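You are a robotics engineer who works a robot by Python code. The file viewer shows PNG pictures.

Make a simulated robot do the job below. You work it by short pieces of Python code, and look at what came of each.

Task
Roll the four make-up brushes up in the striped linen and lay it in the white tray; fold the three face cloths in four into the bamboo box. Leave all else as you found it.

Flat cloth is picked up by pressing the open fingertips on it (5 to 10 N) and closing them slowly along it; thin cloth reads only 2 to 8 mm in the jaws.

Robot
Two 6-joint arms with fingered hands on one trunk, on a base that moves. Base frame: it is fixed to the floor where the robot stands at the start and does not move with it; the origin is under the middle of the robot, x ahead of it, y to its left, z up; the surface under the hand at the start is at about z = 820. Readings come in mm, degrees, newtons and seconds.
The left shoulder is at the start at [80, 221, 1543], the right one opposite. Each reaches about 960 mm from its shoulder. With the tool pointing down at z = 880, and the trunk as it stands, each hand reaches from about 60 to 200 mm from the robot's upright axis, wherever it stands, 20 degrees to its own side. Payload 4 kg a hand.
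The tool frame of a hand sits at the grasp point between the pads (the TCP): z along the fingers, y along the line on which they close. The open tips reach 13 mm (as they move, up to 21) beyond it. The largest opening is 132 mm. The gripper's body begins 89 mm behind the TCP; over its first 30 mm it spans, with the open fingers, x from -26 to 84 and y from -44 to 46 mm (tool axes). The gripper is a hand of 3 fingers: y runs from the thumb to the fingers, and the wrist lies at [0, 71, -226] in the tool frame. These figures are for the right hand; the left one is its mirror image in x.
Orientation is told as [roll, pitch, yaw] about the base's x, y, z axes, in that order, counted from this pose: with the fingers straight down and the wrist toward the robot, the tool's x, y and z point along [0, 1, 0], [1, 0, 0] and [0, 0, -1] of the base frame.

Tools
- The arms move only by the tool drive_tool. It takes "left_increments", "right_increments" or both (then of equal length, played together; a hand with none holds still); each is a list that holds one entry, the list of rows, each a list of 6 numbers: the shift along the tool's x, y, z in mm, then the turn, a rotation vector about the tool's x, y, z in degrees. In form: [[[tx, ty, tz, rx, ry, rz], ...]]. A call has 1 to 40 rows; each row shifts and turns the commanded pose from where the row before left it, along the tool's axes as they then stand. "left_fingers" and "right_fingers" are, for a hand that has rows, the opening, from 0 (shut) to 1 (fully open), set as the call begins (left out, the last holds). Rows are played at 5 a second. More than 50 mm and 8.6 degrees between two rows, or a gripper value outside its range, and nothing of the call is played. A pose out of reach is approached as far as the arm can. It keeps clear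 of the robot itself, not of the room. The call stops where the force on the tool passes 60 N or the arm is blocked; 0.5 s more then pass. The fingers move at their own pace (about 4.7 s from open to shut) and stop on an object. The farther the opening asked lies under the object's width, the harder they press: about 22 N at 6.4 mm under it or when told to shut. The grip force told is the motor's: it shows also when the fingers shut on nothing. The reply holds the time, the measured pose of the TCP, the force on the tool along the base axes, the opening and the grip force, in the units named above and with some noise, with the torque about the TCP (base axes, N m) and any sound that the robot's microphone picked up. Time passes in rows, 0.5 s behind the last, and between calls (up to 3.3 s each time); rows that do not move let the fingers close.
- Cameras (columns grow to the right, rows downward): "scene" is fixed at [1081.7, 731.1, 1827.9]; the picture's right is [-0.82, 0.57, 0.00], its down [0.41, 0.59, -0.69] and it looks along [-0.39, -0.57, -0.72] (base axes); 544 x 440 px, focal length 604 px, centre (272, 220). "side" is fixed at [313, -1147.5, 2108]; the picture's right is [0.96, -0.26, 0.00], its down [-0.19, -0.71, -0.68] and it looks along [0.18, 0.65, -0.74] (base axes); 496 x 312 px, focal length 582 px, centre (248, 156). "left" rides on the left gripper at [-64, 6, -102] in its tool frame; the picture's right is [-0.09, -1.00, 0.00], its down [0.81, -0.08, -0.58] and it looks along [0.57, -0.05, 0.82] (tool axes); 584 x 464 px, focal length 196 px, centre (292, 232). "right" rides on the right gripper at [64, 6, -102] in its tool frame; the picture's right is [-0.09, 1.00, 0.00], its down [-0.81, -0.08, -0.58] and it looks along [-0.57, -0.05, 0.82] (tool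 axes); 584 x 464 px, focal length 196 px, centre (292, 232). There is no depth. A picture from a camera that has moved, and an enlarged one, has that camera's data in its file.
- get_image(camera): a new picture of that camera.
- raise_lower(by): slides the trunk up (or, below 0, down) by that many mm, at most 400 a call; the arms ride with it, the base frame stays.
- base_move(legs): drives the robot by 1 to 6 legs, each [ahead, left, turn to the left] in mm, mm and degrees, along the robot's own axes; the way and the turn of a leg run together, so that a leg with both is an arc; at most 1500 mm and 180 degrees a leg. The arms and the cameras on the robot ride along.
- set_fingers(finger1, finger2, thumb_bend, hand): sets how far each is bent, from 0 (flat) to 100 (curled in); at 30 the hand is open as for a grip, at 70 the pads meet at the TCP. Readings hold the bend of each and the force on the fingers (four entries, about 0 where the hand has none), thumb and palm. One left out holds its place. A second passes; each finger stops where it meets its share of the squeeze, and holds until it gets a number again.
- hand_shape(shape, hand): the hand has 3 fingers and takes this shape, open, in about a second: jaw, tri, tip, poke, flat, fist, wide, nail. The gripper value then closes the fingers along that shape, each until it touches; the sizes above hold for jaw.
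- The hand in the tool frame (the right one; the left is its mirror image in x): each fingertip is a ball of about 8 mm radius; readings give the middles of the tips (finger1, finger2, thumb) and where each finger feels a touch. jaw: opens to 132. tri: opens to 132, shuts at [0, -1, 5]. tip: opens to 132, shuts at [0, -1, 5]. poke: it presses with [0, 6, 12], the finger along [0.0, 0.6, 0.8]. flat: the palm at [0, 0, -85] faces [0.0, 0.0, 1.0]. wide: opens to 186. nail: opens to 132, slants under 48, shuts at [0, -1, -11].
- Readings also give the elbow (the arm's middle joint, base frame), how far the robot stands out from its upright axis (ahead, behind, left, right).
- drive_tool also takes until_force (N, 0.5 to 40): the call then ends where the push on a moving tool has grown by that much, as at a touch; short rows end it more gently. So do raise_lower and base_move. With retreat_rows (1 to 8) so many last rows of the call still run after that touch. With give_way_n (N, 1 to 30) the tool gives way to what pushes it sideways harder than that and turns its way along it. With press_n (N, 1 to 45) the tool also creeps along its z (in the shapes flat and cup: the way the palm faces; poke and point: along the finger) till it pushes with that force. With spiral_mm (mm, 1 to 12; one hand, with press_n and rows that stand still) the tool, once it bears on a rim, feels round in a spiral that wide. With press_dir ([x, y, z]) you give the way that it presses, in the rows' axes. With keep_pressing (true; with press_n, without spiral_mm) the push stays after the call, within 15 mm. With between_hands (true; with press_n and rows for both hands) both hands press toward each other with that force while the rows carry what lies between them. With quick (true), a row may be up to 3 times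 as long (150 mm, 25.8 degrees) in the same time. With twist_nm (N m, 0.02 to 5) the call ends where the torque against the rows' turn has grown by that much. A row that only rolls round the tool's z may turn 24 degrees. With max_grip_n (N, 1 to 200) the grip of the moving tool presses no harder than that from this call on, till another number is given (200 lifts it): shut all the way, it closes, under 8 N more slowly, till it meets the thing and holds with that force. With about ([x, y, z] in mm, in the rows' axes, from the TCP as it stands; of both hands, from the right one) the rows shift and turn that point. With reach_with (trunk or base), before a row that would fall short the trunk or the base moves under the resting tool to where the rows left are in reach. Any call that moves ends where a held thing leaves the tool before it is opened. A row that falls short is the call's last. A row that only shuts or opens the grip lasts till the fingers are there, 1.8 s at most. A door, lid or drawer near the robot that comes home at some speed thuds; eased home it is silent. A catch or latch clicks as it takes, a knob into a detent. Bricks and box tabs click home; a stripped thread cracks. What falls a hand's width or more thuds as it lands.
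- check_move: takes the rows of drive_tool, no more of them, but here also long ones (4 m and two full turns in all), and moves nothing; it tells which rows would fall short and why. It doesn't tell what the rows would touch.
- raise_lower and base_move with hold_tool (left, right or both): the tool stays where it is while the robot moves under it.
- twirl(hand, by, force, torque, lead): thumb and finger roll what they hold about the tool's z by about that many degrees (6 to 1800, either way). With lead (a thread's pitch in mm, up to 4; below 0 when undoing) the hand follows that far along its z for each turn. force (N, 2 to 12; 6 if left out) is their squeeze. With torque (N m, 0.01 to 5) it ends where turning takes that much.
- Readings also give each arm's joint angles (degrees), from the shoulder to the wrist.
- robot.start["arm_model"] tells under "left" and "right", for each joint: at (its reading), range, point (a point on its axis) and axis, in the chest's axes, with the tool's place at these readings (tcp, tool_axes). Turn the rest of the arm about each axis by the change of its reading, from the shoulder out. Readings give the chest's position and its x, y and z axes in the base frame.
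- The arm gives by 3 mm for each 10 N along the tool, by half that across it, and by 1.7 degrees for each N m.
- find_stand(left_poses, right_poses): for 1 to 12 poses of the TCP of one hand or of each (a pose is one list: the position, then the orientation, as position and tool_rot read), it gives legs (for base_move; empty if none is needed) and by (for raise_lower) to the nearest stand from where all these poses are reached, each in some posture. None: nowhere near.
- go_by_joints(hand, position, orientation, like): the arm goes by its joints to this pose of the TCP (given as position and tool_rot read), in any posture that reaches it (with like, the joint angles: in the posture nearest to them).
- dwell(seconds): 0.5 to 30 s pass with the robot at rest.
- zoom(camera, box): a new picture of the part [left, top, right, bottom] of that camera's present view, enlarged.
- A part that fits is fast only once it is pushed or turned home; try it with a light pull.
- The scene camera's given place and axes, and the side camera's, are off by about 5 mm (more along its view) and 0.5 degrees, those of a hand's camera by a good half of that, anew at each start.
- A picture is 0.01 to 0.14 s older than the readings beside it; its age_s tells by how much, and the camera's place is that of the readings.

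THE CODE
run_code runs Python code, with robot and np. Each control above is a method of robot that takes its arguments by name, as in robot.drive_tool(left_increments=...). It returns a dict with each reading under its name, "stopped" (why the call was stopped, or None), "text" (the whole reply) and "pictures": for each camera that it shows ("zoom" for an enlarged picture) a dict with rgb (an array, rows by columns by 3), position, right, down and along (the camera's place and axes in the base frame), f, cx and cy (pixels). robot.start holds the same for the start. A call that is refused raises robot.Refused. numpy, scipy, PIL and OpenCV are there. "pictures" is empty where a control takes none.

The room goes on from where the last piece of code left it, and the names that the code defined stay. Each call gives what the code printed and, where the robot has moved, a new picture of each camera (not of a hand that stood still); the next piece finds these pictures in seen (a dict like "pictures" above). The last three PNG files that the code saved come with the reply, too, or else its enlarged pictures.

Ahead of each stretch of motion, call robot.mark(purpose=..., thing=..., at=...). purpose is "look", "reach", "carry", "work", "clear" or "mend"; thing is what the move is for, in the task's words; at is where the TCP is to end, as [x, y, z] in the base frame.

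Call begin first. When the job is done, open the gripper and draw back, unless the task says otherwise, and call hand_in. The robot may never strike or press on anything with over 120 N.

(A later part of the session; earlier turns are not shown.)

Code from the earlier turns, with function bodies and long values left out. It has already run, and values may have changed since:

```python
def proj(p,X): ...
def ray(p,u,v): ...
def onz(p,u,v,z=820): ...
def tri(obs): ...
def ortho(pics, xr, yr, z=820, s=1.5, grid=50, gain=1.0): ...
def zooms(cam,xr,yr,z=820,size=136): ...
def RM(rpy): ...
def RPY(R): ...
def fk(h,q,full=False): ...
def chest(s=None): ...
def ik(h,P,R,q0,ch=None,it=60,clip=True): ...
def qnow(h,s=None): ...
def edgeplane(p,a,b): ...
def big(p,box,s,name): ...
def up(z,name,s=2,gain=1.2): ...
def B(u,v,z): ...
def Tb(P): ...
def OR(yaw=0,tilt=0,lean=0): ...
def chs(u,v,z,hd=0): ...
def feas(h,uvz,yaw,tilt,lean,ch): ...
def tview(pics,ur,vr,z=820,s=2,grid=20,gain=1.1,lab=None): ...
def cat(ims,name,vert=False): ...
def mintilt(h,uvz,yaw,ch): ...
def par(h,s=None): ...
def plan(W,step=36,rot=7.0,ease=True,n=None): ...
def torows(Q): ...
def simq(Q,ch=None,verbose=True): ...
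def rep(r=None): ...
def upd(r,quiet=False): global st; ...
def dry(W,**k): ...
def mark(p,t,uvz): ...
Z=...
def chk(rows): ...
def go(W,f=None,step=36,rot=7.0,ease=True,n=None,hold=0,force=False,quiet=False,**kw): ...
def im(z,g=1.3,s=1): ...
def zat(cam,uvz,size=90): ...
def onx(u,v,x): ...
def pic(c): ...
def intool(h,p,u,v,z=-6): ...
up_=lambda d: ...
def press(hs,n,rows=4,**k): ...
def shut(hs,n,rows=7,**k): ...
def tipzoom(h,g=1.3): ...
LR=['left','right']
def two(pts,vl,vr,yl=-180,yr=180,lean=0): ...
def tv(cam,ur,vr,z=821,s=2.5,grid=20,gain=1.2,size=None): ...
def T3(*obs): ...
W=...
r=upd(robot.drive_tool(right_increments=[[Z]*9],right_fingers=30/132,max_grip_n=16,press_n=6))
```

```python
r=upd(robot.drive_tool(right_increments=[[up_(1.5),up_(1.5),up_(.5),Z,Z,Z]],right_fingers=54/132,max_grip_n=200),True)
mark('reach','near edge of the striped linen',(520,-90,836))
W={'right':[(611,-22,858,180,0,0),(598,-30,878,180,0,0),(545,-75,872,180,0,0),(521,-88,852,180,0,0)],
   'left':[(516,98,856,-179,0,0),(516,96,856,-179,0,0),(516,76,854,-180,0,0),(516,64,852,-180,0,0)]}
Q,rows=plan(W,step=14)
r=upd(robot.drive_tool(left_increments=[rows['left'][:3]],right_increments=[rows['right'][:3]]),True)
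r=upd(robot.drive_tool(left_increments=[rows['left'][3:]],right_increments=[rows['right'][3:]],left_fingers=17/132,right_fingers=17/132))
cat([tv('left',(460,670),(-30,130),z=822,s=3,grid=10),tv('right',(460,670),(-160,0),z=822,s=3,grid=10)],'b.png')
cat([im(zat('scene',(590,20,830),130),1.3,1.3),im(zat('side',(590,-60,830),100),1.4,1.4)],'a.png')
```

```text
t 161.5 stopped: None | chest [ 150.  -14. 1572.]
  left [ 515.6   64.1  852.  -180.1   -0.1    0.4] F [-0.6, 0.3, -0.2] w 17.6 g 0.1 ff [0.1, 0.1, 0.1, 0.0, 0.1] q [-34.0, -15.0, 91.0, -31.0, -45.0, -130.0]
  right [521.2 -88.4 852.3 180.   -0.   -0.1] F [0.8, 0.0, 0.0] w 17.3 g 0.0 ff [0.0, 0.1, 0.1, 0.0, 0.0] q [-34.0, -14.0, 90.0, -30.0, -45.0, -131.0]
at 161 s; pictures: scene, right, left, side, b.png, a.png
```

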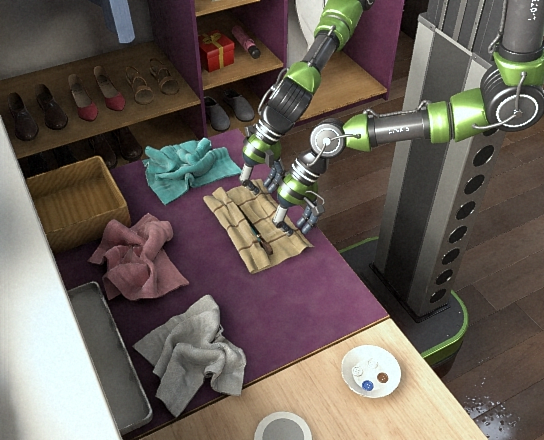

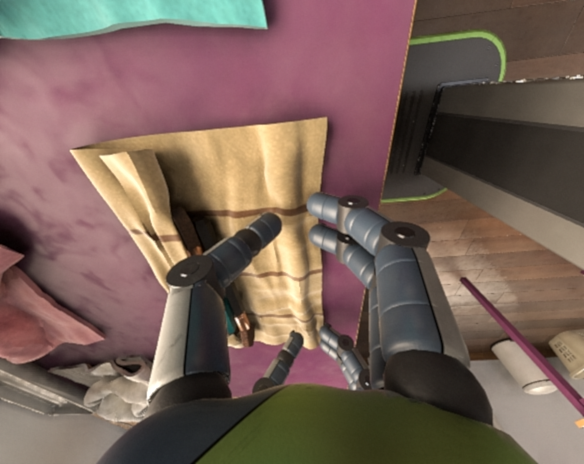

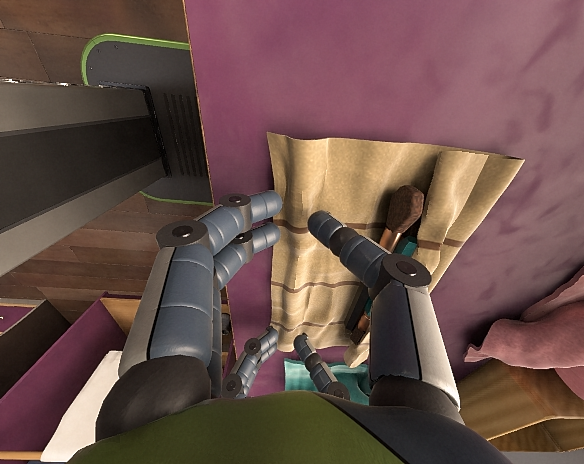

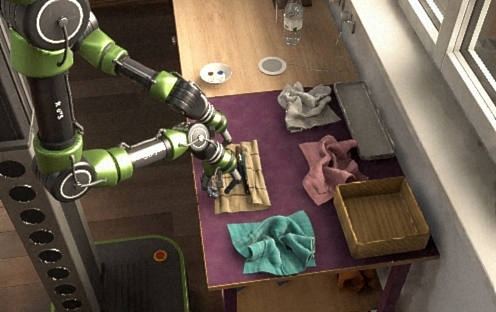

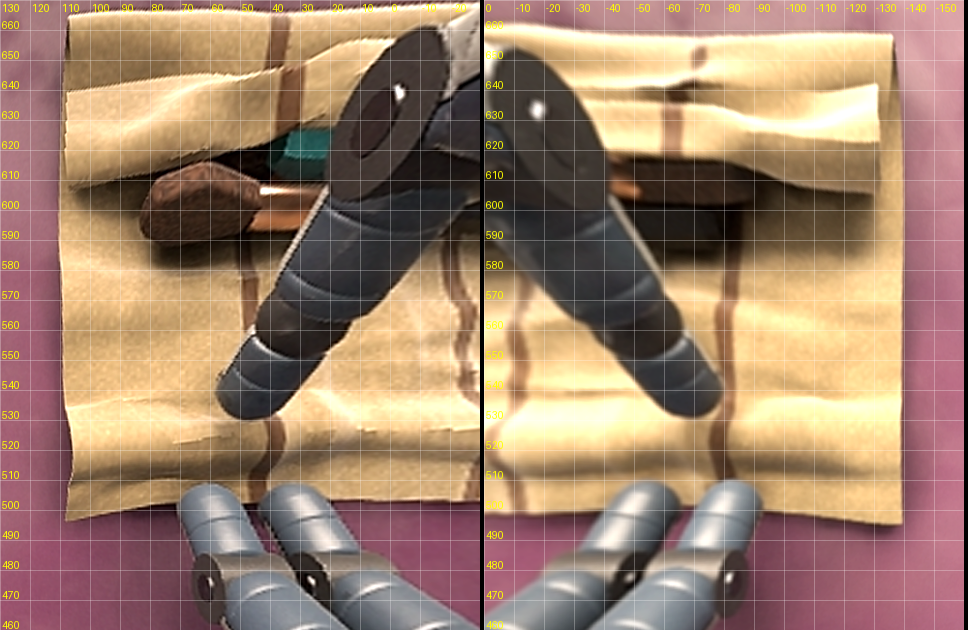

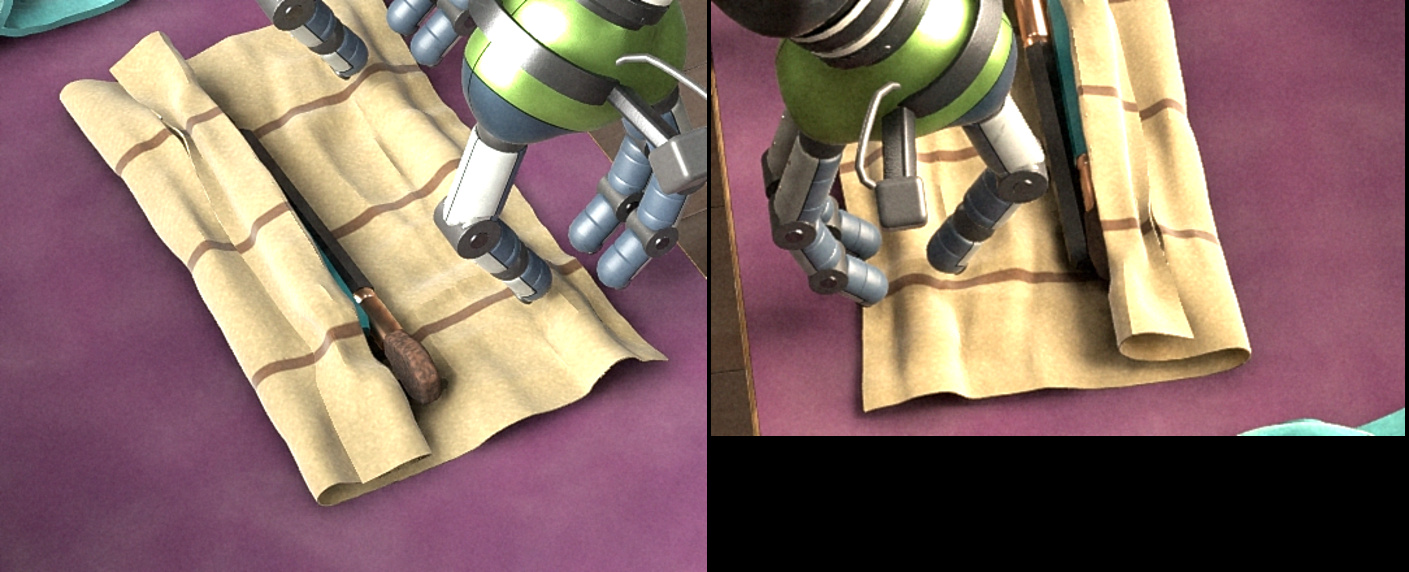

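```python
r=go({'left':[(518.5,64,837,-180,0,0)],'right':[(520,-89,837,180,0,0)]},step=8,quiet=True)
r=press(LR,7,rows=2)
r=shut(LR,7,rows=4)
mark('work','wind the striped linen round the brushes',(650,-89,842))
W=two([(524,850,0),(545,880,-3),(572,897,-6)],64,-89)
r=go(W,step=10)
cat([tipzoom('left'),tipzoom('right')],'b.png')
cat([im(zat('scene',(590,20,840),130),1.3,1.3),im(zat('side',(590,-60,840),100),1.4,1.4)],'a.png')
cat([tv('left',(520,680),(-30,130),z=828,s=3,grid=10),tv('right',(520,680),(-160,0),z=828,s=3,grid=10)],'c.png')
```

```text
t 163.4 stopped: None | chest [ 149.  -14. 1572.]
  left [ 518.8   63.5  834.5 -180.1    0.1   -0.3] F [-0.8, 0.0, 5.0] w 18.0 g 0.1 ff [0.1, 0.0, 0.0, 0.0, 0.0] q [-33.0, -14.0, 87.0, -32.0, -42.0, -129.0]
  right [520.1 -88.9 834.7 180.    0.1  -0.1] F [1.1, -0.2, 5.4] w 17.3 g 0.1 ff [0.1, 0.1, 0.0, 0.1, 0.0] q [-34.0, -13.0, 86.0, -32.0, -42.0, -128.0]
t 165.7 stopped: None | chest [ 149.  -14. 1572.]
  left [ 519.3   62.6  834.8 -180.1    0.2   -0.4] F [-1.2, -0.1, 6.5] w 0.0 g 21.9 ff [0.0, 0.1, 0.0, 0.0, 0.0] q [-33.0, -14.0, 87.0, -32.0, -42.0, -129.0]
  right [520.2 -88.  834.7 180.    0.1  -0.1] F [0.2, 0.2, 6.5] w 0.0 g 21.7 ff [0.0, 0.0, 0.0, 0.0, 0.0] q [-34.0, -13.0, 86.0, -32.0, -42.0, -128.0]
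t 168.2 stopped: None | chest [ 152.  -14. 1572.]
  left [ 571.9   64.   893.6 -180.3   -5.8   -0.1] F [-1.2, -4.0, -0.9] w 0.0 g 22.5 ff [0.0, 0.1, 0.0, 0.0, 0.0] q [-26.0, -8.0, 92.0, -17.0, -54.0, -148.0]
  right [572.  -89.  894.3 180.2  -5.9   0.6] F [0.3, 5.5, -0.5] w 0.0 g 21.7 ff [0.0, 0.0, 0.0, 0.0, 0.0] q [-26.0, -7.0, 92.0, -17.0, -54.0, -148.0]
at 168 s; pictures: scene, right, left, side, b.png, a.png, c.png
```

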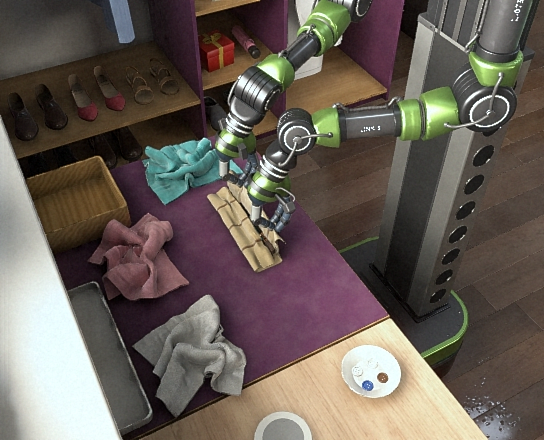

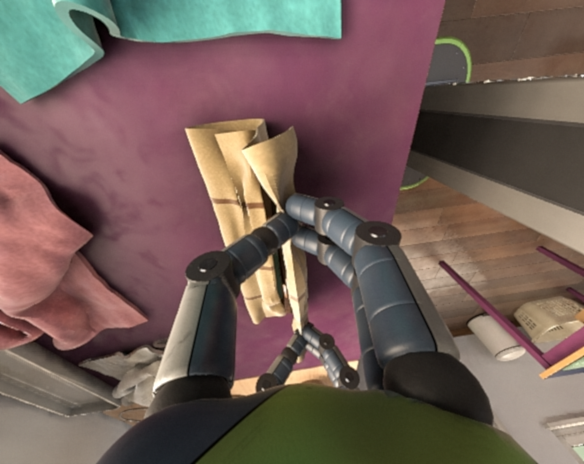

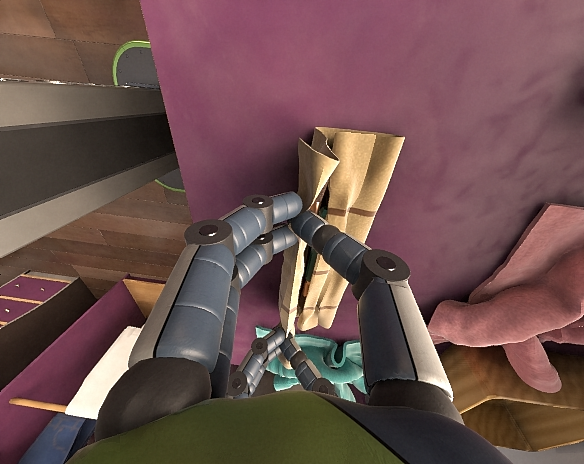

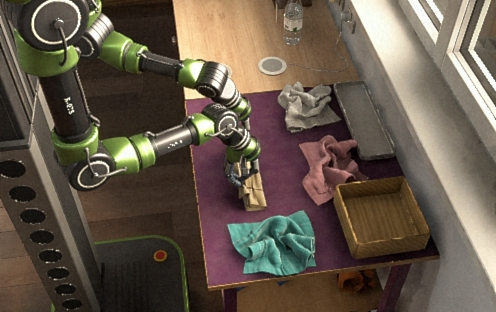

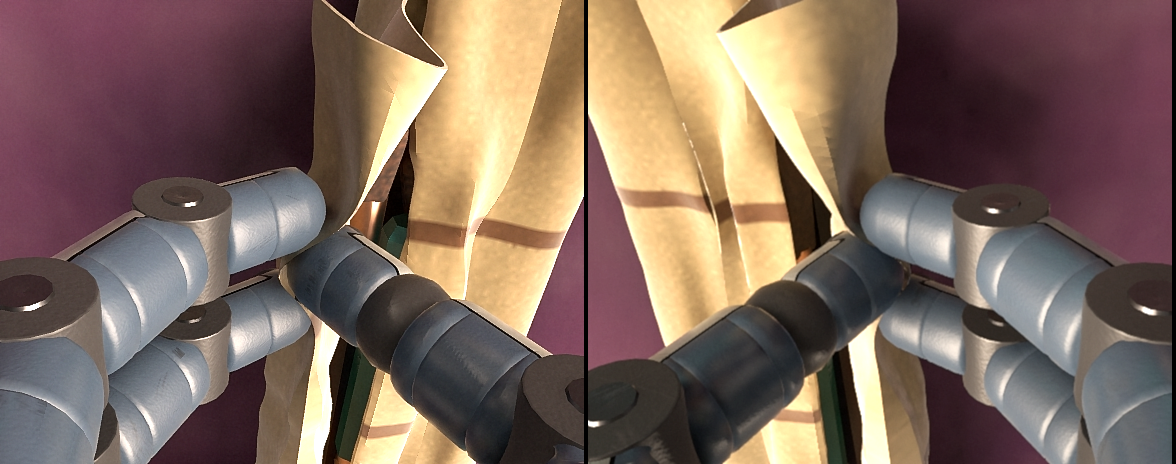

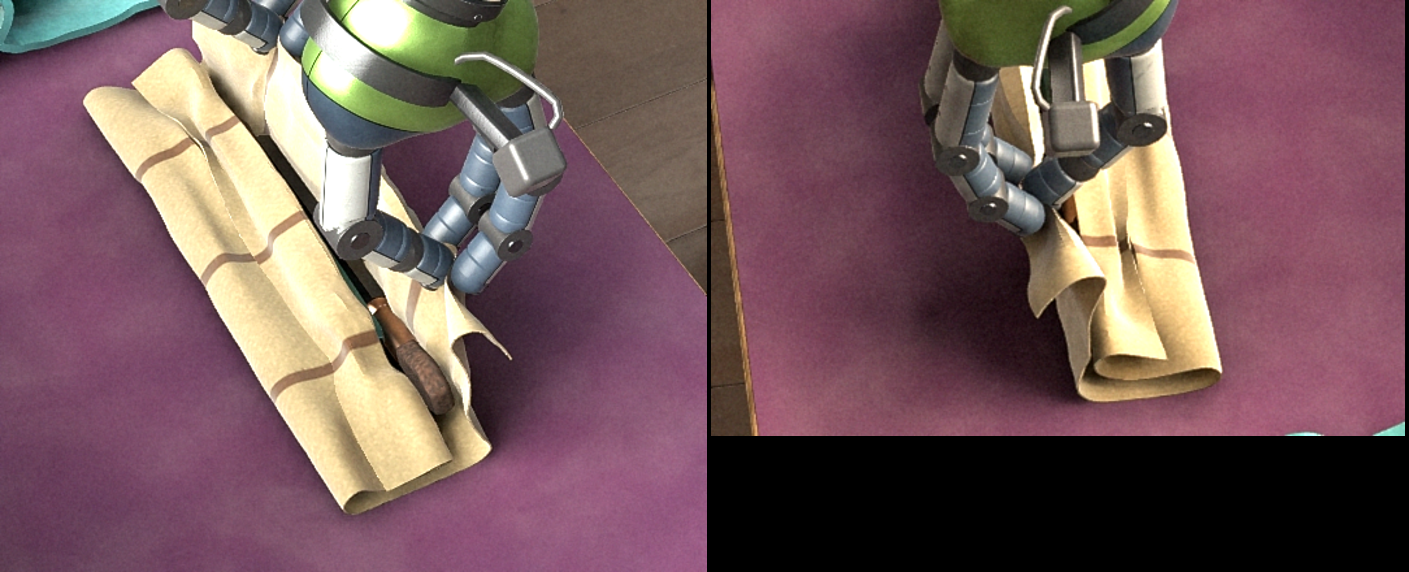

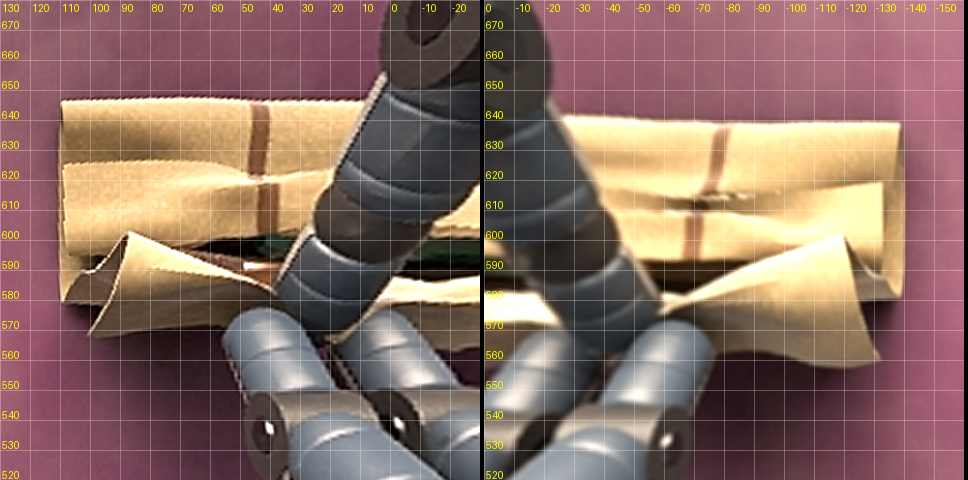

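```python
W=two([(600,892,-12),(627,873,-19),(644,853,-24),(648,842,-25)],63,-88)
r=go(W,step=8,rot=3)
cat([im(zat('scene',(620,20,840),130),1.3,1.3),im(zat('side',(620,-60,840),100),1.4,1.4)],'a.png')
cat([tv('left',(550,700),(-30,130),z=830,s=3,grid=10),tv('right',(550,700),(-160,0),z=830,s=3,grid=10)],'c.png')
```

```text
t 171.5 stopped: None | chest [ 153.  -14. 1572.]
  left [ 648.4   63.7  841.5 -179.6  -25.2    0. ] F [-0.4, -2.6, 0.2] w 0.0 g 21.9 ff [0.0, 0.0, 0.0, 0.1, 0.0] q [-18.0, 20.0, 50.0, -6.0, -56.0, -159.0]
  right [648.4 -88.8 842.  179.9 -25.   -0.2] F [1.2, 6.4, 0.3] w 0.0 g 22.2 ff [0.0, 0.0, 0.1, 0.1, 0.0] q [-18.0, 20.0, 49.0, -6.0, -55.0, -159.0]
at 172 s; pictures: scene, right, left, side, a.png, c.png
```

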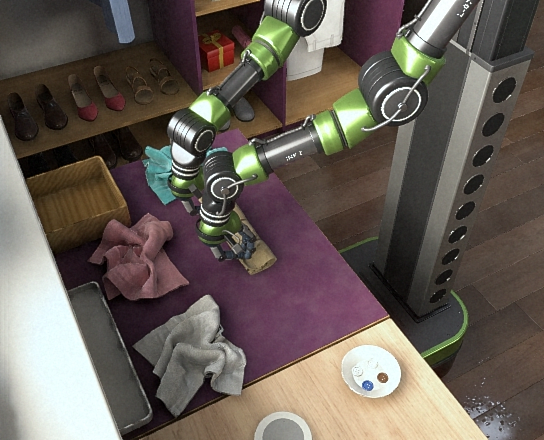

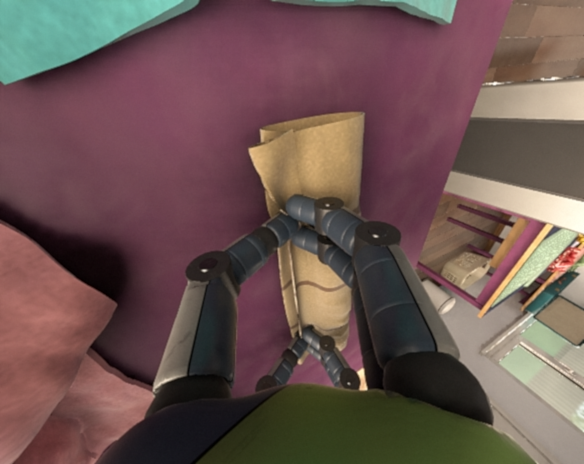

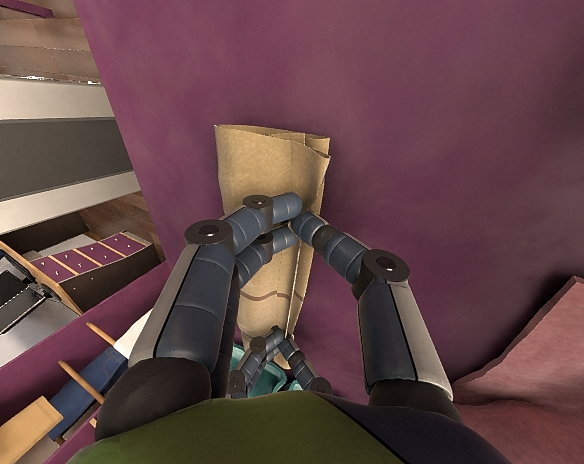

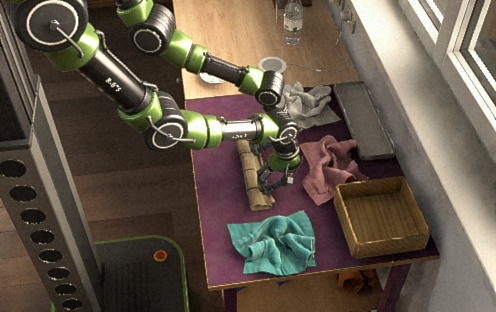

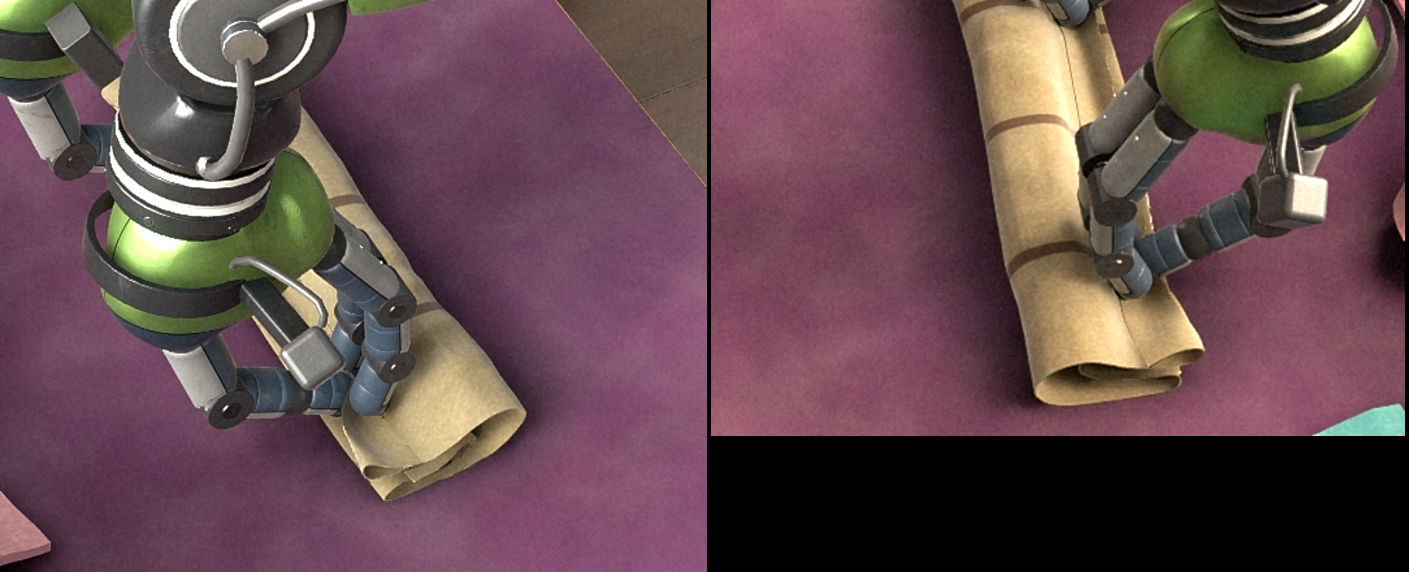

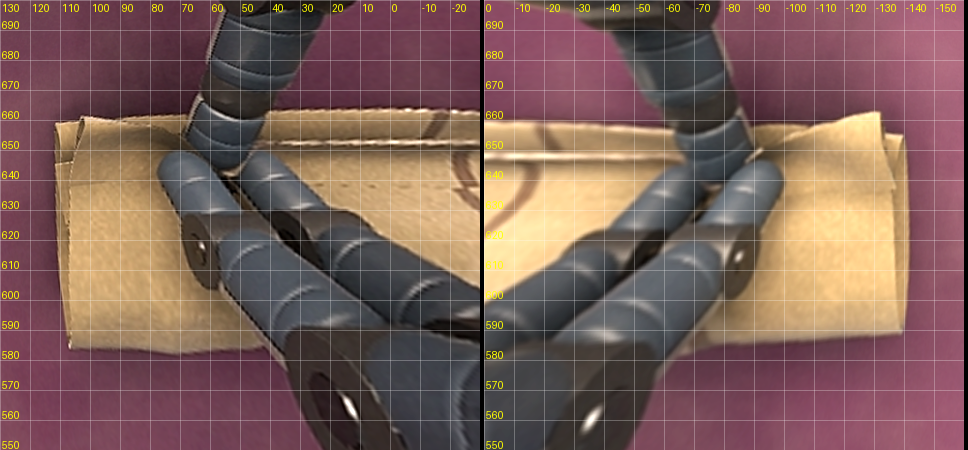

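```python
W=two([(647,858,-24),(652,878,-22),(668,880,-22),(684,866,-24)],62.5,-87)
r=go(W,step=8,rot=3)
cat([im(zat('scene',(640,20,840),130),1.3,1.3),im(zat('side',(640,-60,840),100),1.4,1.4)],'a.png')
cat([tv('left',(570,720),(-30,130),z=830,s=3,grid=10),tv('right',(570,720),(-160,0),z=830,s=3,grid=10)],'c.png')
```

```text
t 174.2 stopped: None | chest [ 154.  -14. 1572.]
  left [ 683.9   63.1  865.9 -180.2  -24.    -0. ] F [-0.1, -0.4, -0.5] w 0.0 g 21.9 ff [0.1, 0.1, 0.0, 0.0, 0.1] q [-16.0, 24.0, 48.0, -5.0, -57.0, -161.0]
  right [683.4 -87.8 864.9 179.9 -24.1  -0.3] F [1.2, 4.1, 0.7] w 0.0 g 22.1 ff [0.1, 0.1, 0.0, 0.1, 0.0] q [-17.0, 24.0, 47.0, -6.0, -56.0, -160.0]
at 174 s; pictures: scene, right, left, side, a.png, c.png
```

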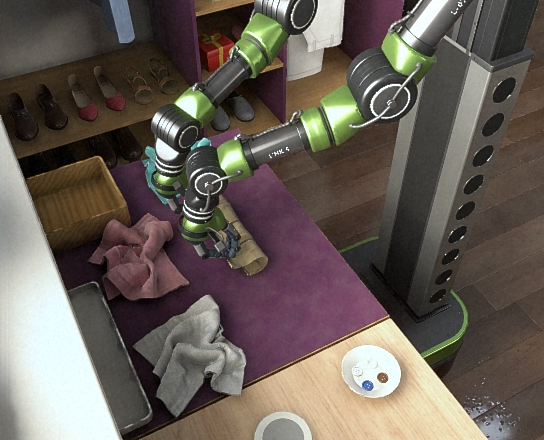

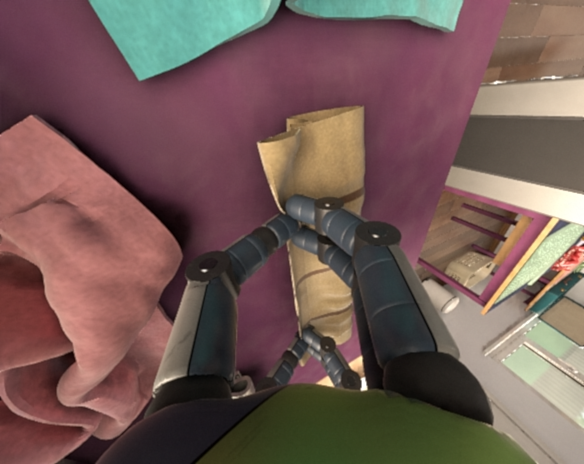

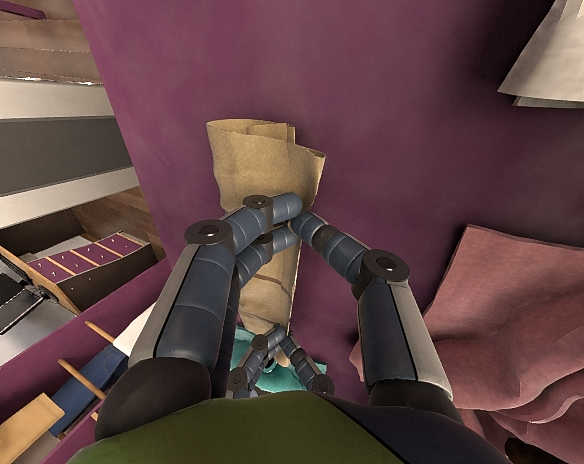

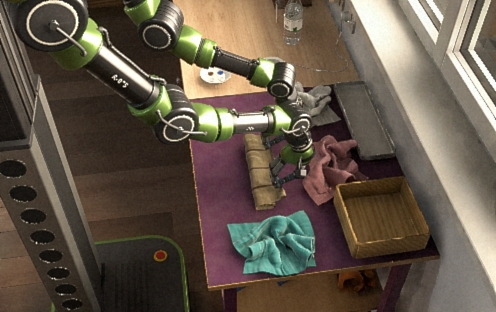

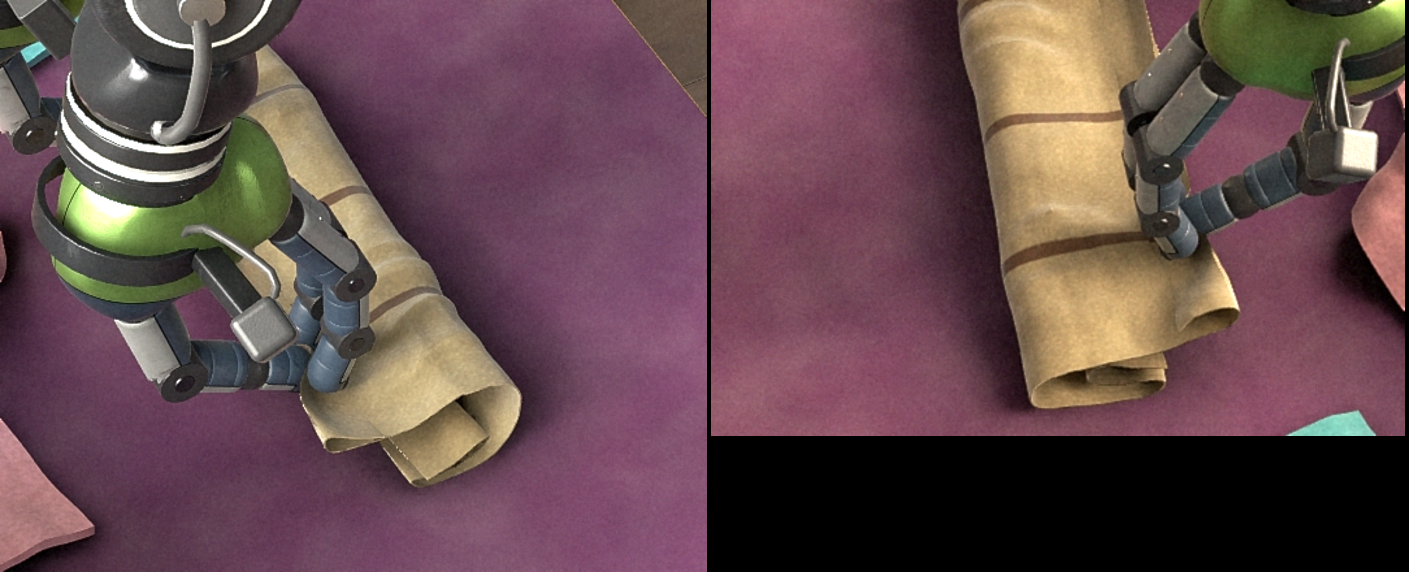

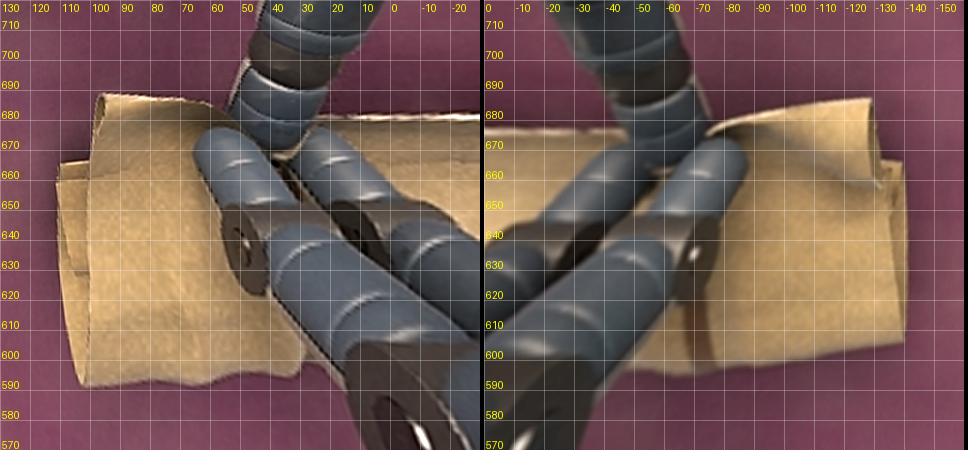

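```python
r=go(two([(691,852,-24),(692,839,-24)],62,-86.5),step=8,quiet=True)
r=upd(robot.drive_tool(left_increments=[[Z]*4],right_increments=[[Z]*4],left_fingers=16/132,right_fingers=16/132),True)
mark('clear','striped linen',(700,150,890))
W={'left':[(700,63,856,-180,-22,0),(695,110,888,-177,-10,0),(670,175,900,-170,0,0)],'right':[(700,-86,856,180,-22,0),(680,-60,886,180,-10,0),(640,-20,880,180,0,0)]}
r=go(W,step=14,rot=4,f={'right':84})
cat([im(zat('scene',(640,20,840),130),1.3,1.3),im(zat('side',(640,-60,840),100),1.4,1.4)],'a.png')
cat([tv('scene',(570,740),(-170,140),z=828,s=2.2),tv('right',(570,740),(-170,140),z=828,s=2.2)],'c.png')
```

```text
t 181.8 stopped: None | chest [ 152.  -13. 1572.]
  left [ 668.3  174.9  899.5 -169.9   -0.1    0.1] F [-0.4, 0.1, -0.7] w 16.2 g 0.0 ff [0.0, 0.0, 0.0, 0.0, 0.1] q [-7.0, -1.0, 85.0, -15.0, -47.0, -156.0]
  right [639.9 -19.3 880.6 180.   -0.2   0.1] F [0.8, -0.3, 0.6] w 83.9 g 0.0 ff [0.1, 0.0, 0.0, 0.1, 0.0] q [-32.0, 5.0, 75.0, -27.0, -48.0, -135.0]
at 182 s; pictures: scene, right, left, side, a.png, c.png
```

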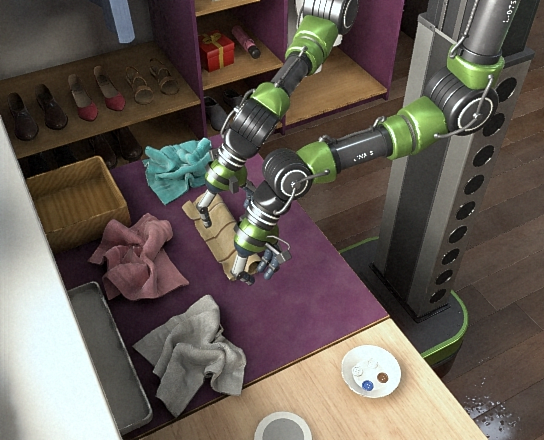

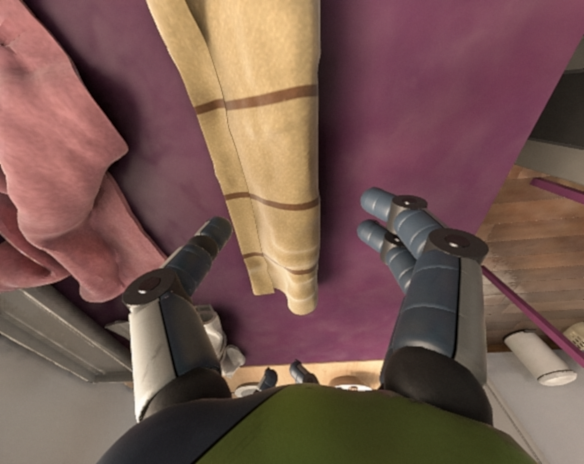

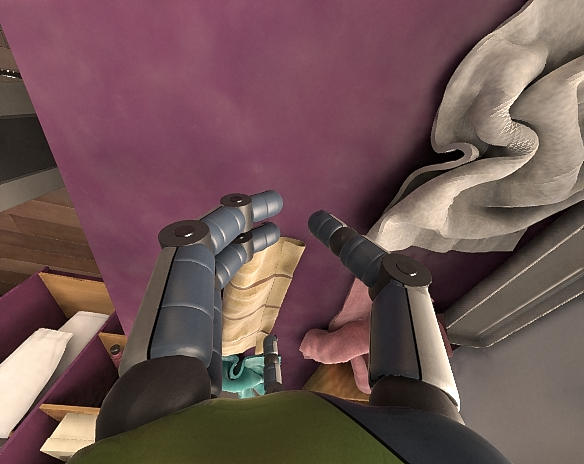

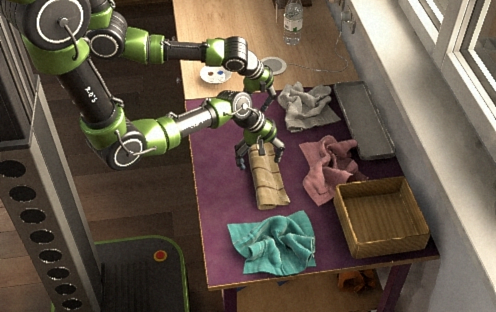

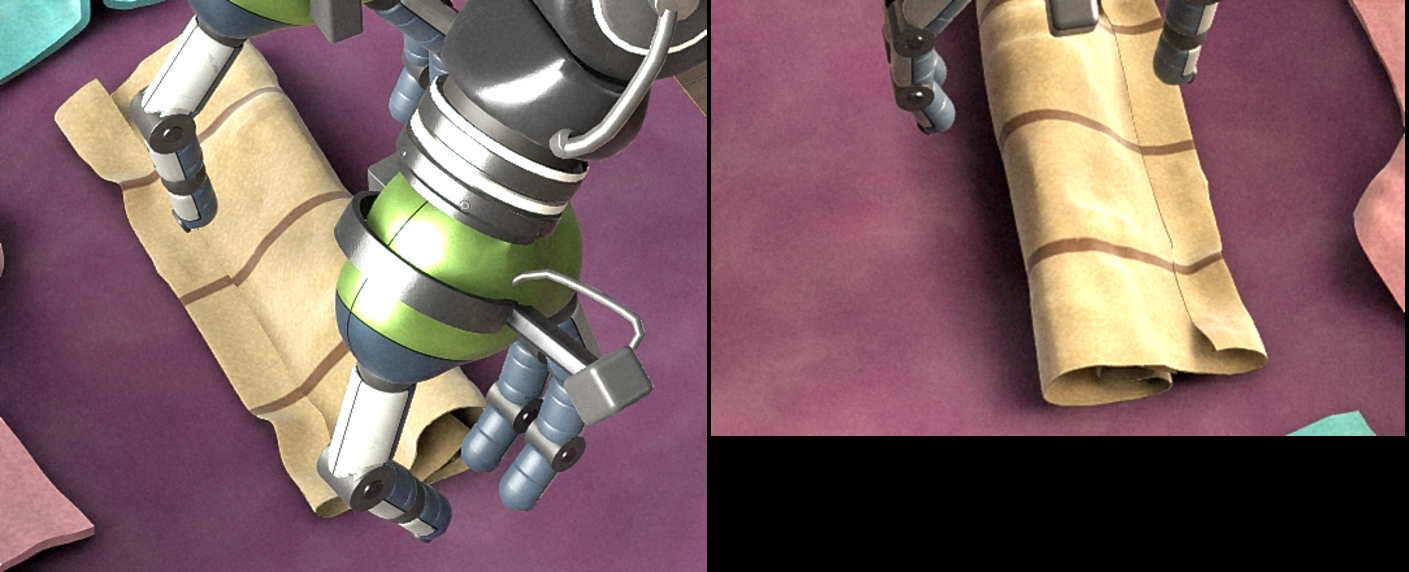

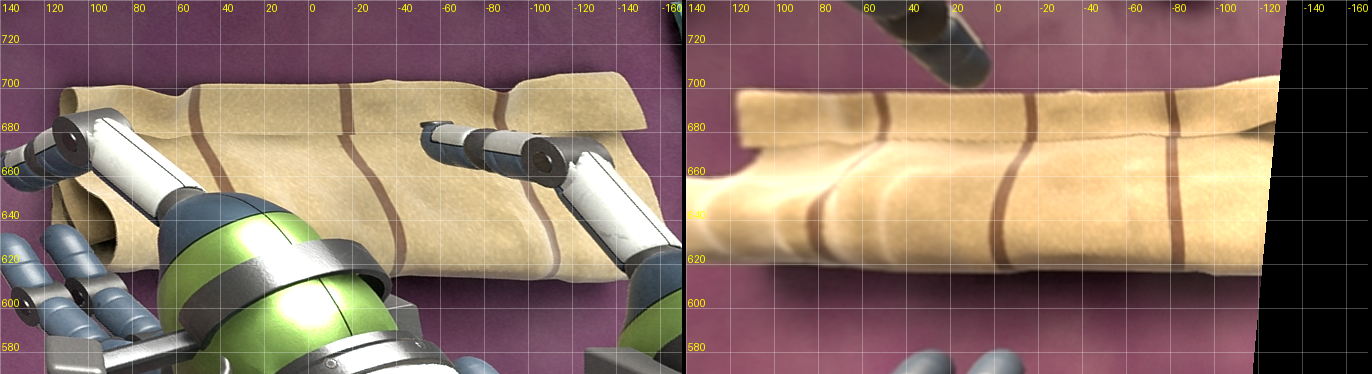

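```python
mark('reach','rolled striped linen',(641,-14,835))
r=go({'right':[(641,-16,866,180,0,0),(641,-15,857,180,0,0)]},n=6,f={'right':48},quiet=True)
r=go({'right':[(641,-15,836,180,0,0)]},step=4,until_force=6);print(r.get('right_touch'),r['right_ft_torque'])
cat([im(zat('scene',(640,0,840),110),1.3,1.3),im(zat('side',(640,-40,840),100),1.4,1.4)],'a.png')
```

```text
t 186.0 stopped: None | chest [ 152.  -13. 1572.]
  left [ 668.2  175.2  899.6 -169.9   -0.1    0.1] F [-0.4, 0.0, -0.7] w 16.2 g 0.1 ff [0.0, 0.0, 0.1, 0.1, 0.0] q [-7.0, -1.0, 85.0, -15.0, -47.0, -156.0]
  right [642.  -15.  835.7 180.    0.2  -0.2] F [1.0, -0.1, 0.3] w 47.9 g 0.0 ff [0.0, 0.0, 0.1, 0.0, 0.0] q [-33.0, 9.0, 63.0, -33.0, -41.0, -128.0]
None [0.02, 0.17, 0.0]
at 186 s; pictures: scene, right, side, a.png
```

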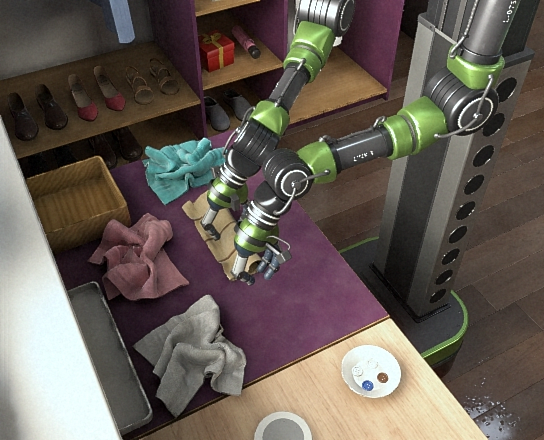

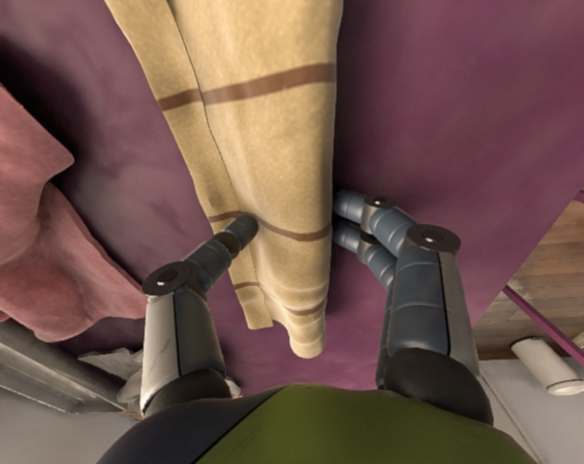

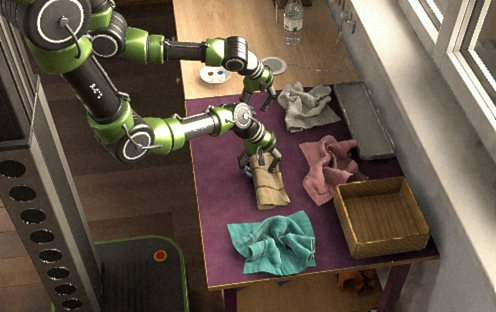

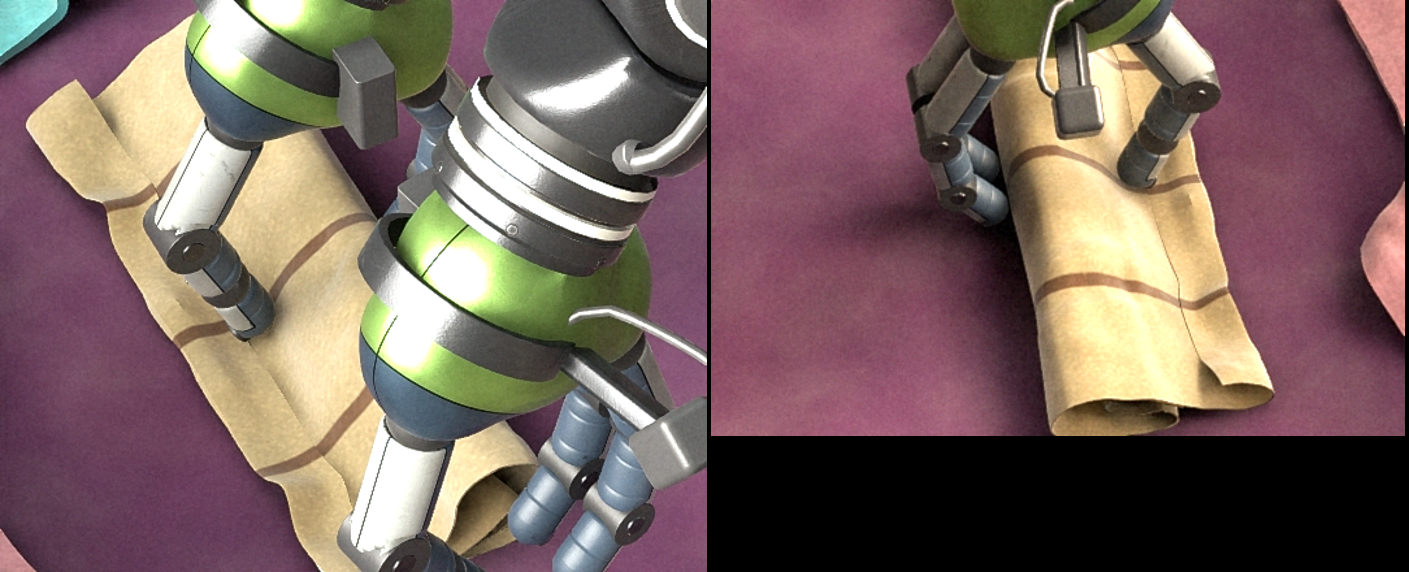

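```python
r=upd(robot.drive_tool(right_increments=[[Z]*8],right_fingers=0,max_grip_n=14,press_n=4));print(r['right_fingertips'],r.get('right_touch'))
cat([im(zat('scene',(640,0,840),110),1.3,1.3),im(zat('side',(640,-40,840),100),1.4,1.4)],'a.png')
```

```text
t 190.8 stopped: None | chest [ 152.  -13. 1572.]
  left [ 668.2  175.1  899.7 -169.9   -0.1    0.1] F [-0.7, -0.1, -0.6] w 16.2 g 0.0 ff [0.0, 0.0, 0.0, 0.0, 0.0] q [-7.0, -1.0, 85.0, -15.0, -47.0, -156.0]
  right [641.9 -14.6 835.1 180.    0.3  -0.3] F [1.0, 0.2, 4.8] w 13.7 g 14.0 ff [0.0, 0.8, 0.0, 0.0, 0.0] q [-33.0, 9.0, 63.0, -33.0, -41.0, -128.0]
[[12.1, 4.1, 6.4], [-12.3, 2.3, 6.3], [-0.1, -25.3, 3.0]] [None, [-12.1, -2.1, 1.3], None]
at 191 s; pictures: scene, right, side, a.png
```

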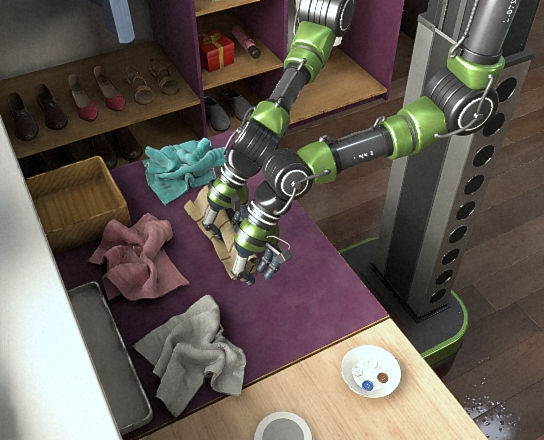

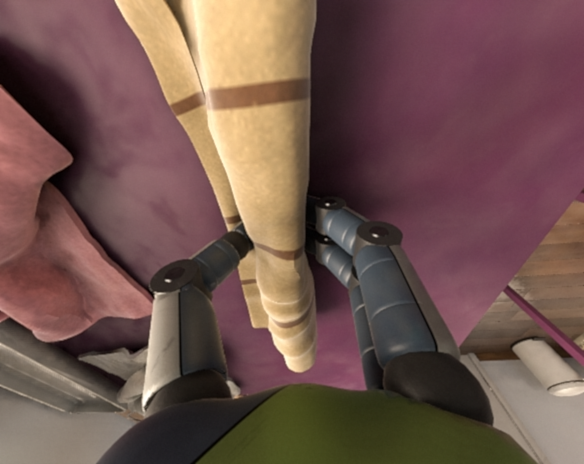

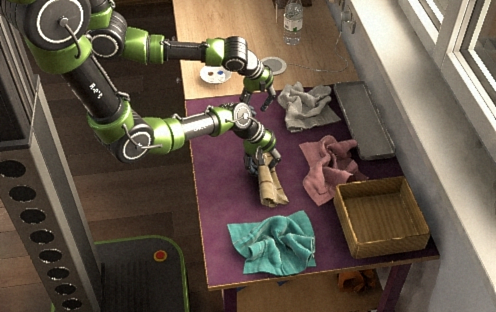

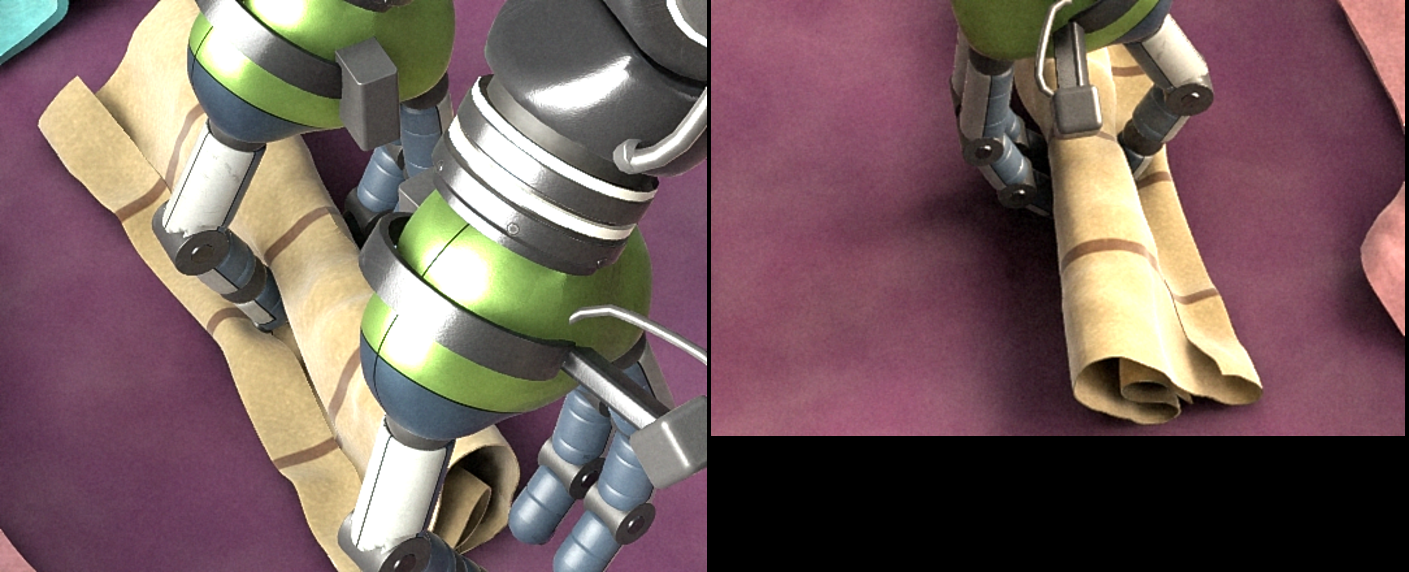

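```python
mark('carry','rolled striped linen to the white tray',(1003,150,842))
r=go({'right':[(642,-15,850,180,0,0),(645,-15,905,180,0,0)],'left':[(668,180,905,-170,0,0),(668,215,945,-165,0,0)]},step=10);print(r['right_fingertips'],r.get('right_touch'))
cat([im(zat('scene',(645,0,900),130),1.3,1.3),im(zat('side',(645,-50,900),110),1.4,1.4)],'a.png')
```

```text
t 194.1 stopped: None | chest [ 152.  -13. 1572.]
  left [ 668.9  213.9  944.8 -164.7   -0.     0.1] F [0.2, 0.0, -0.8] w 16.2 g 0.1 ff [0.0, 0.1, 0.1, 0.1, 0.0] q [-2.0, -2.0, 94.0, -14.0, -54.0, -159.0]
  right [644.9 -15.5 904.  180.   -0.2   0. ] F [0.6, 0.1, -1.1] w 13.3 g 14.4 ff [0.2, 0.4, 0.0, 0.0, 0.1] q [-33.0, 5.0, 79.0, -26.0, -52.0, -137.0]
[[12.1, 4.1, 6.4], [-11.3, 4.5, 6.5], [-0.1, -25.3, 3.0]] [None, [-10.4, -2.3, 1.3], None]
at 194 s; pictures: scene, right, left, side, a.png
```

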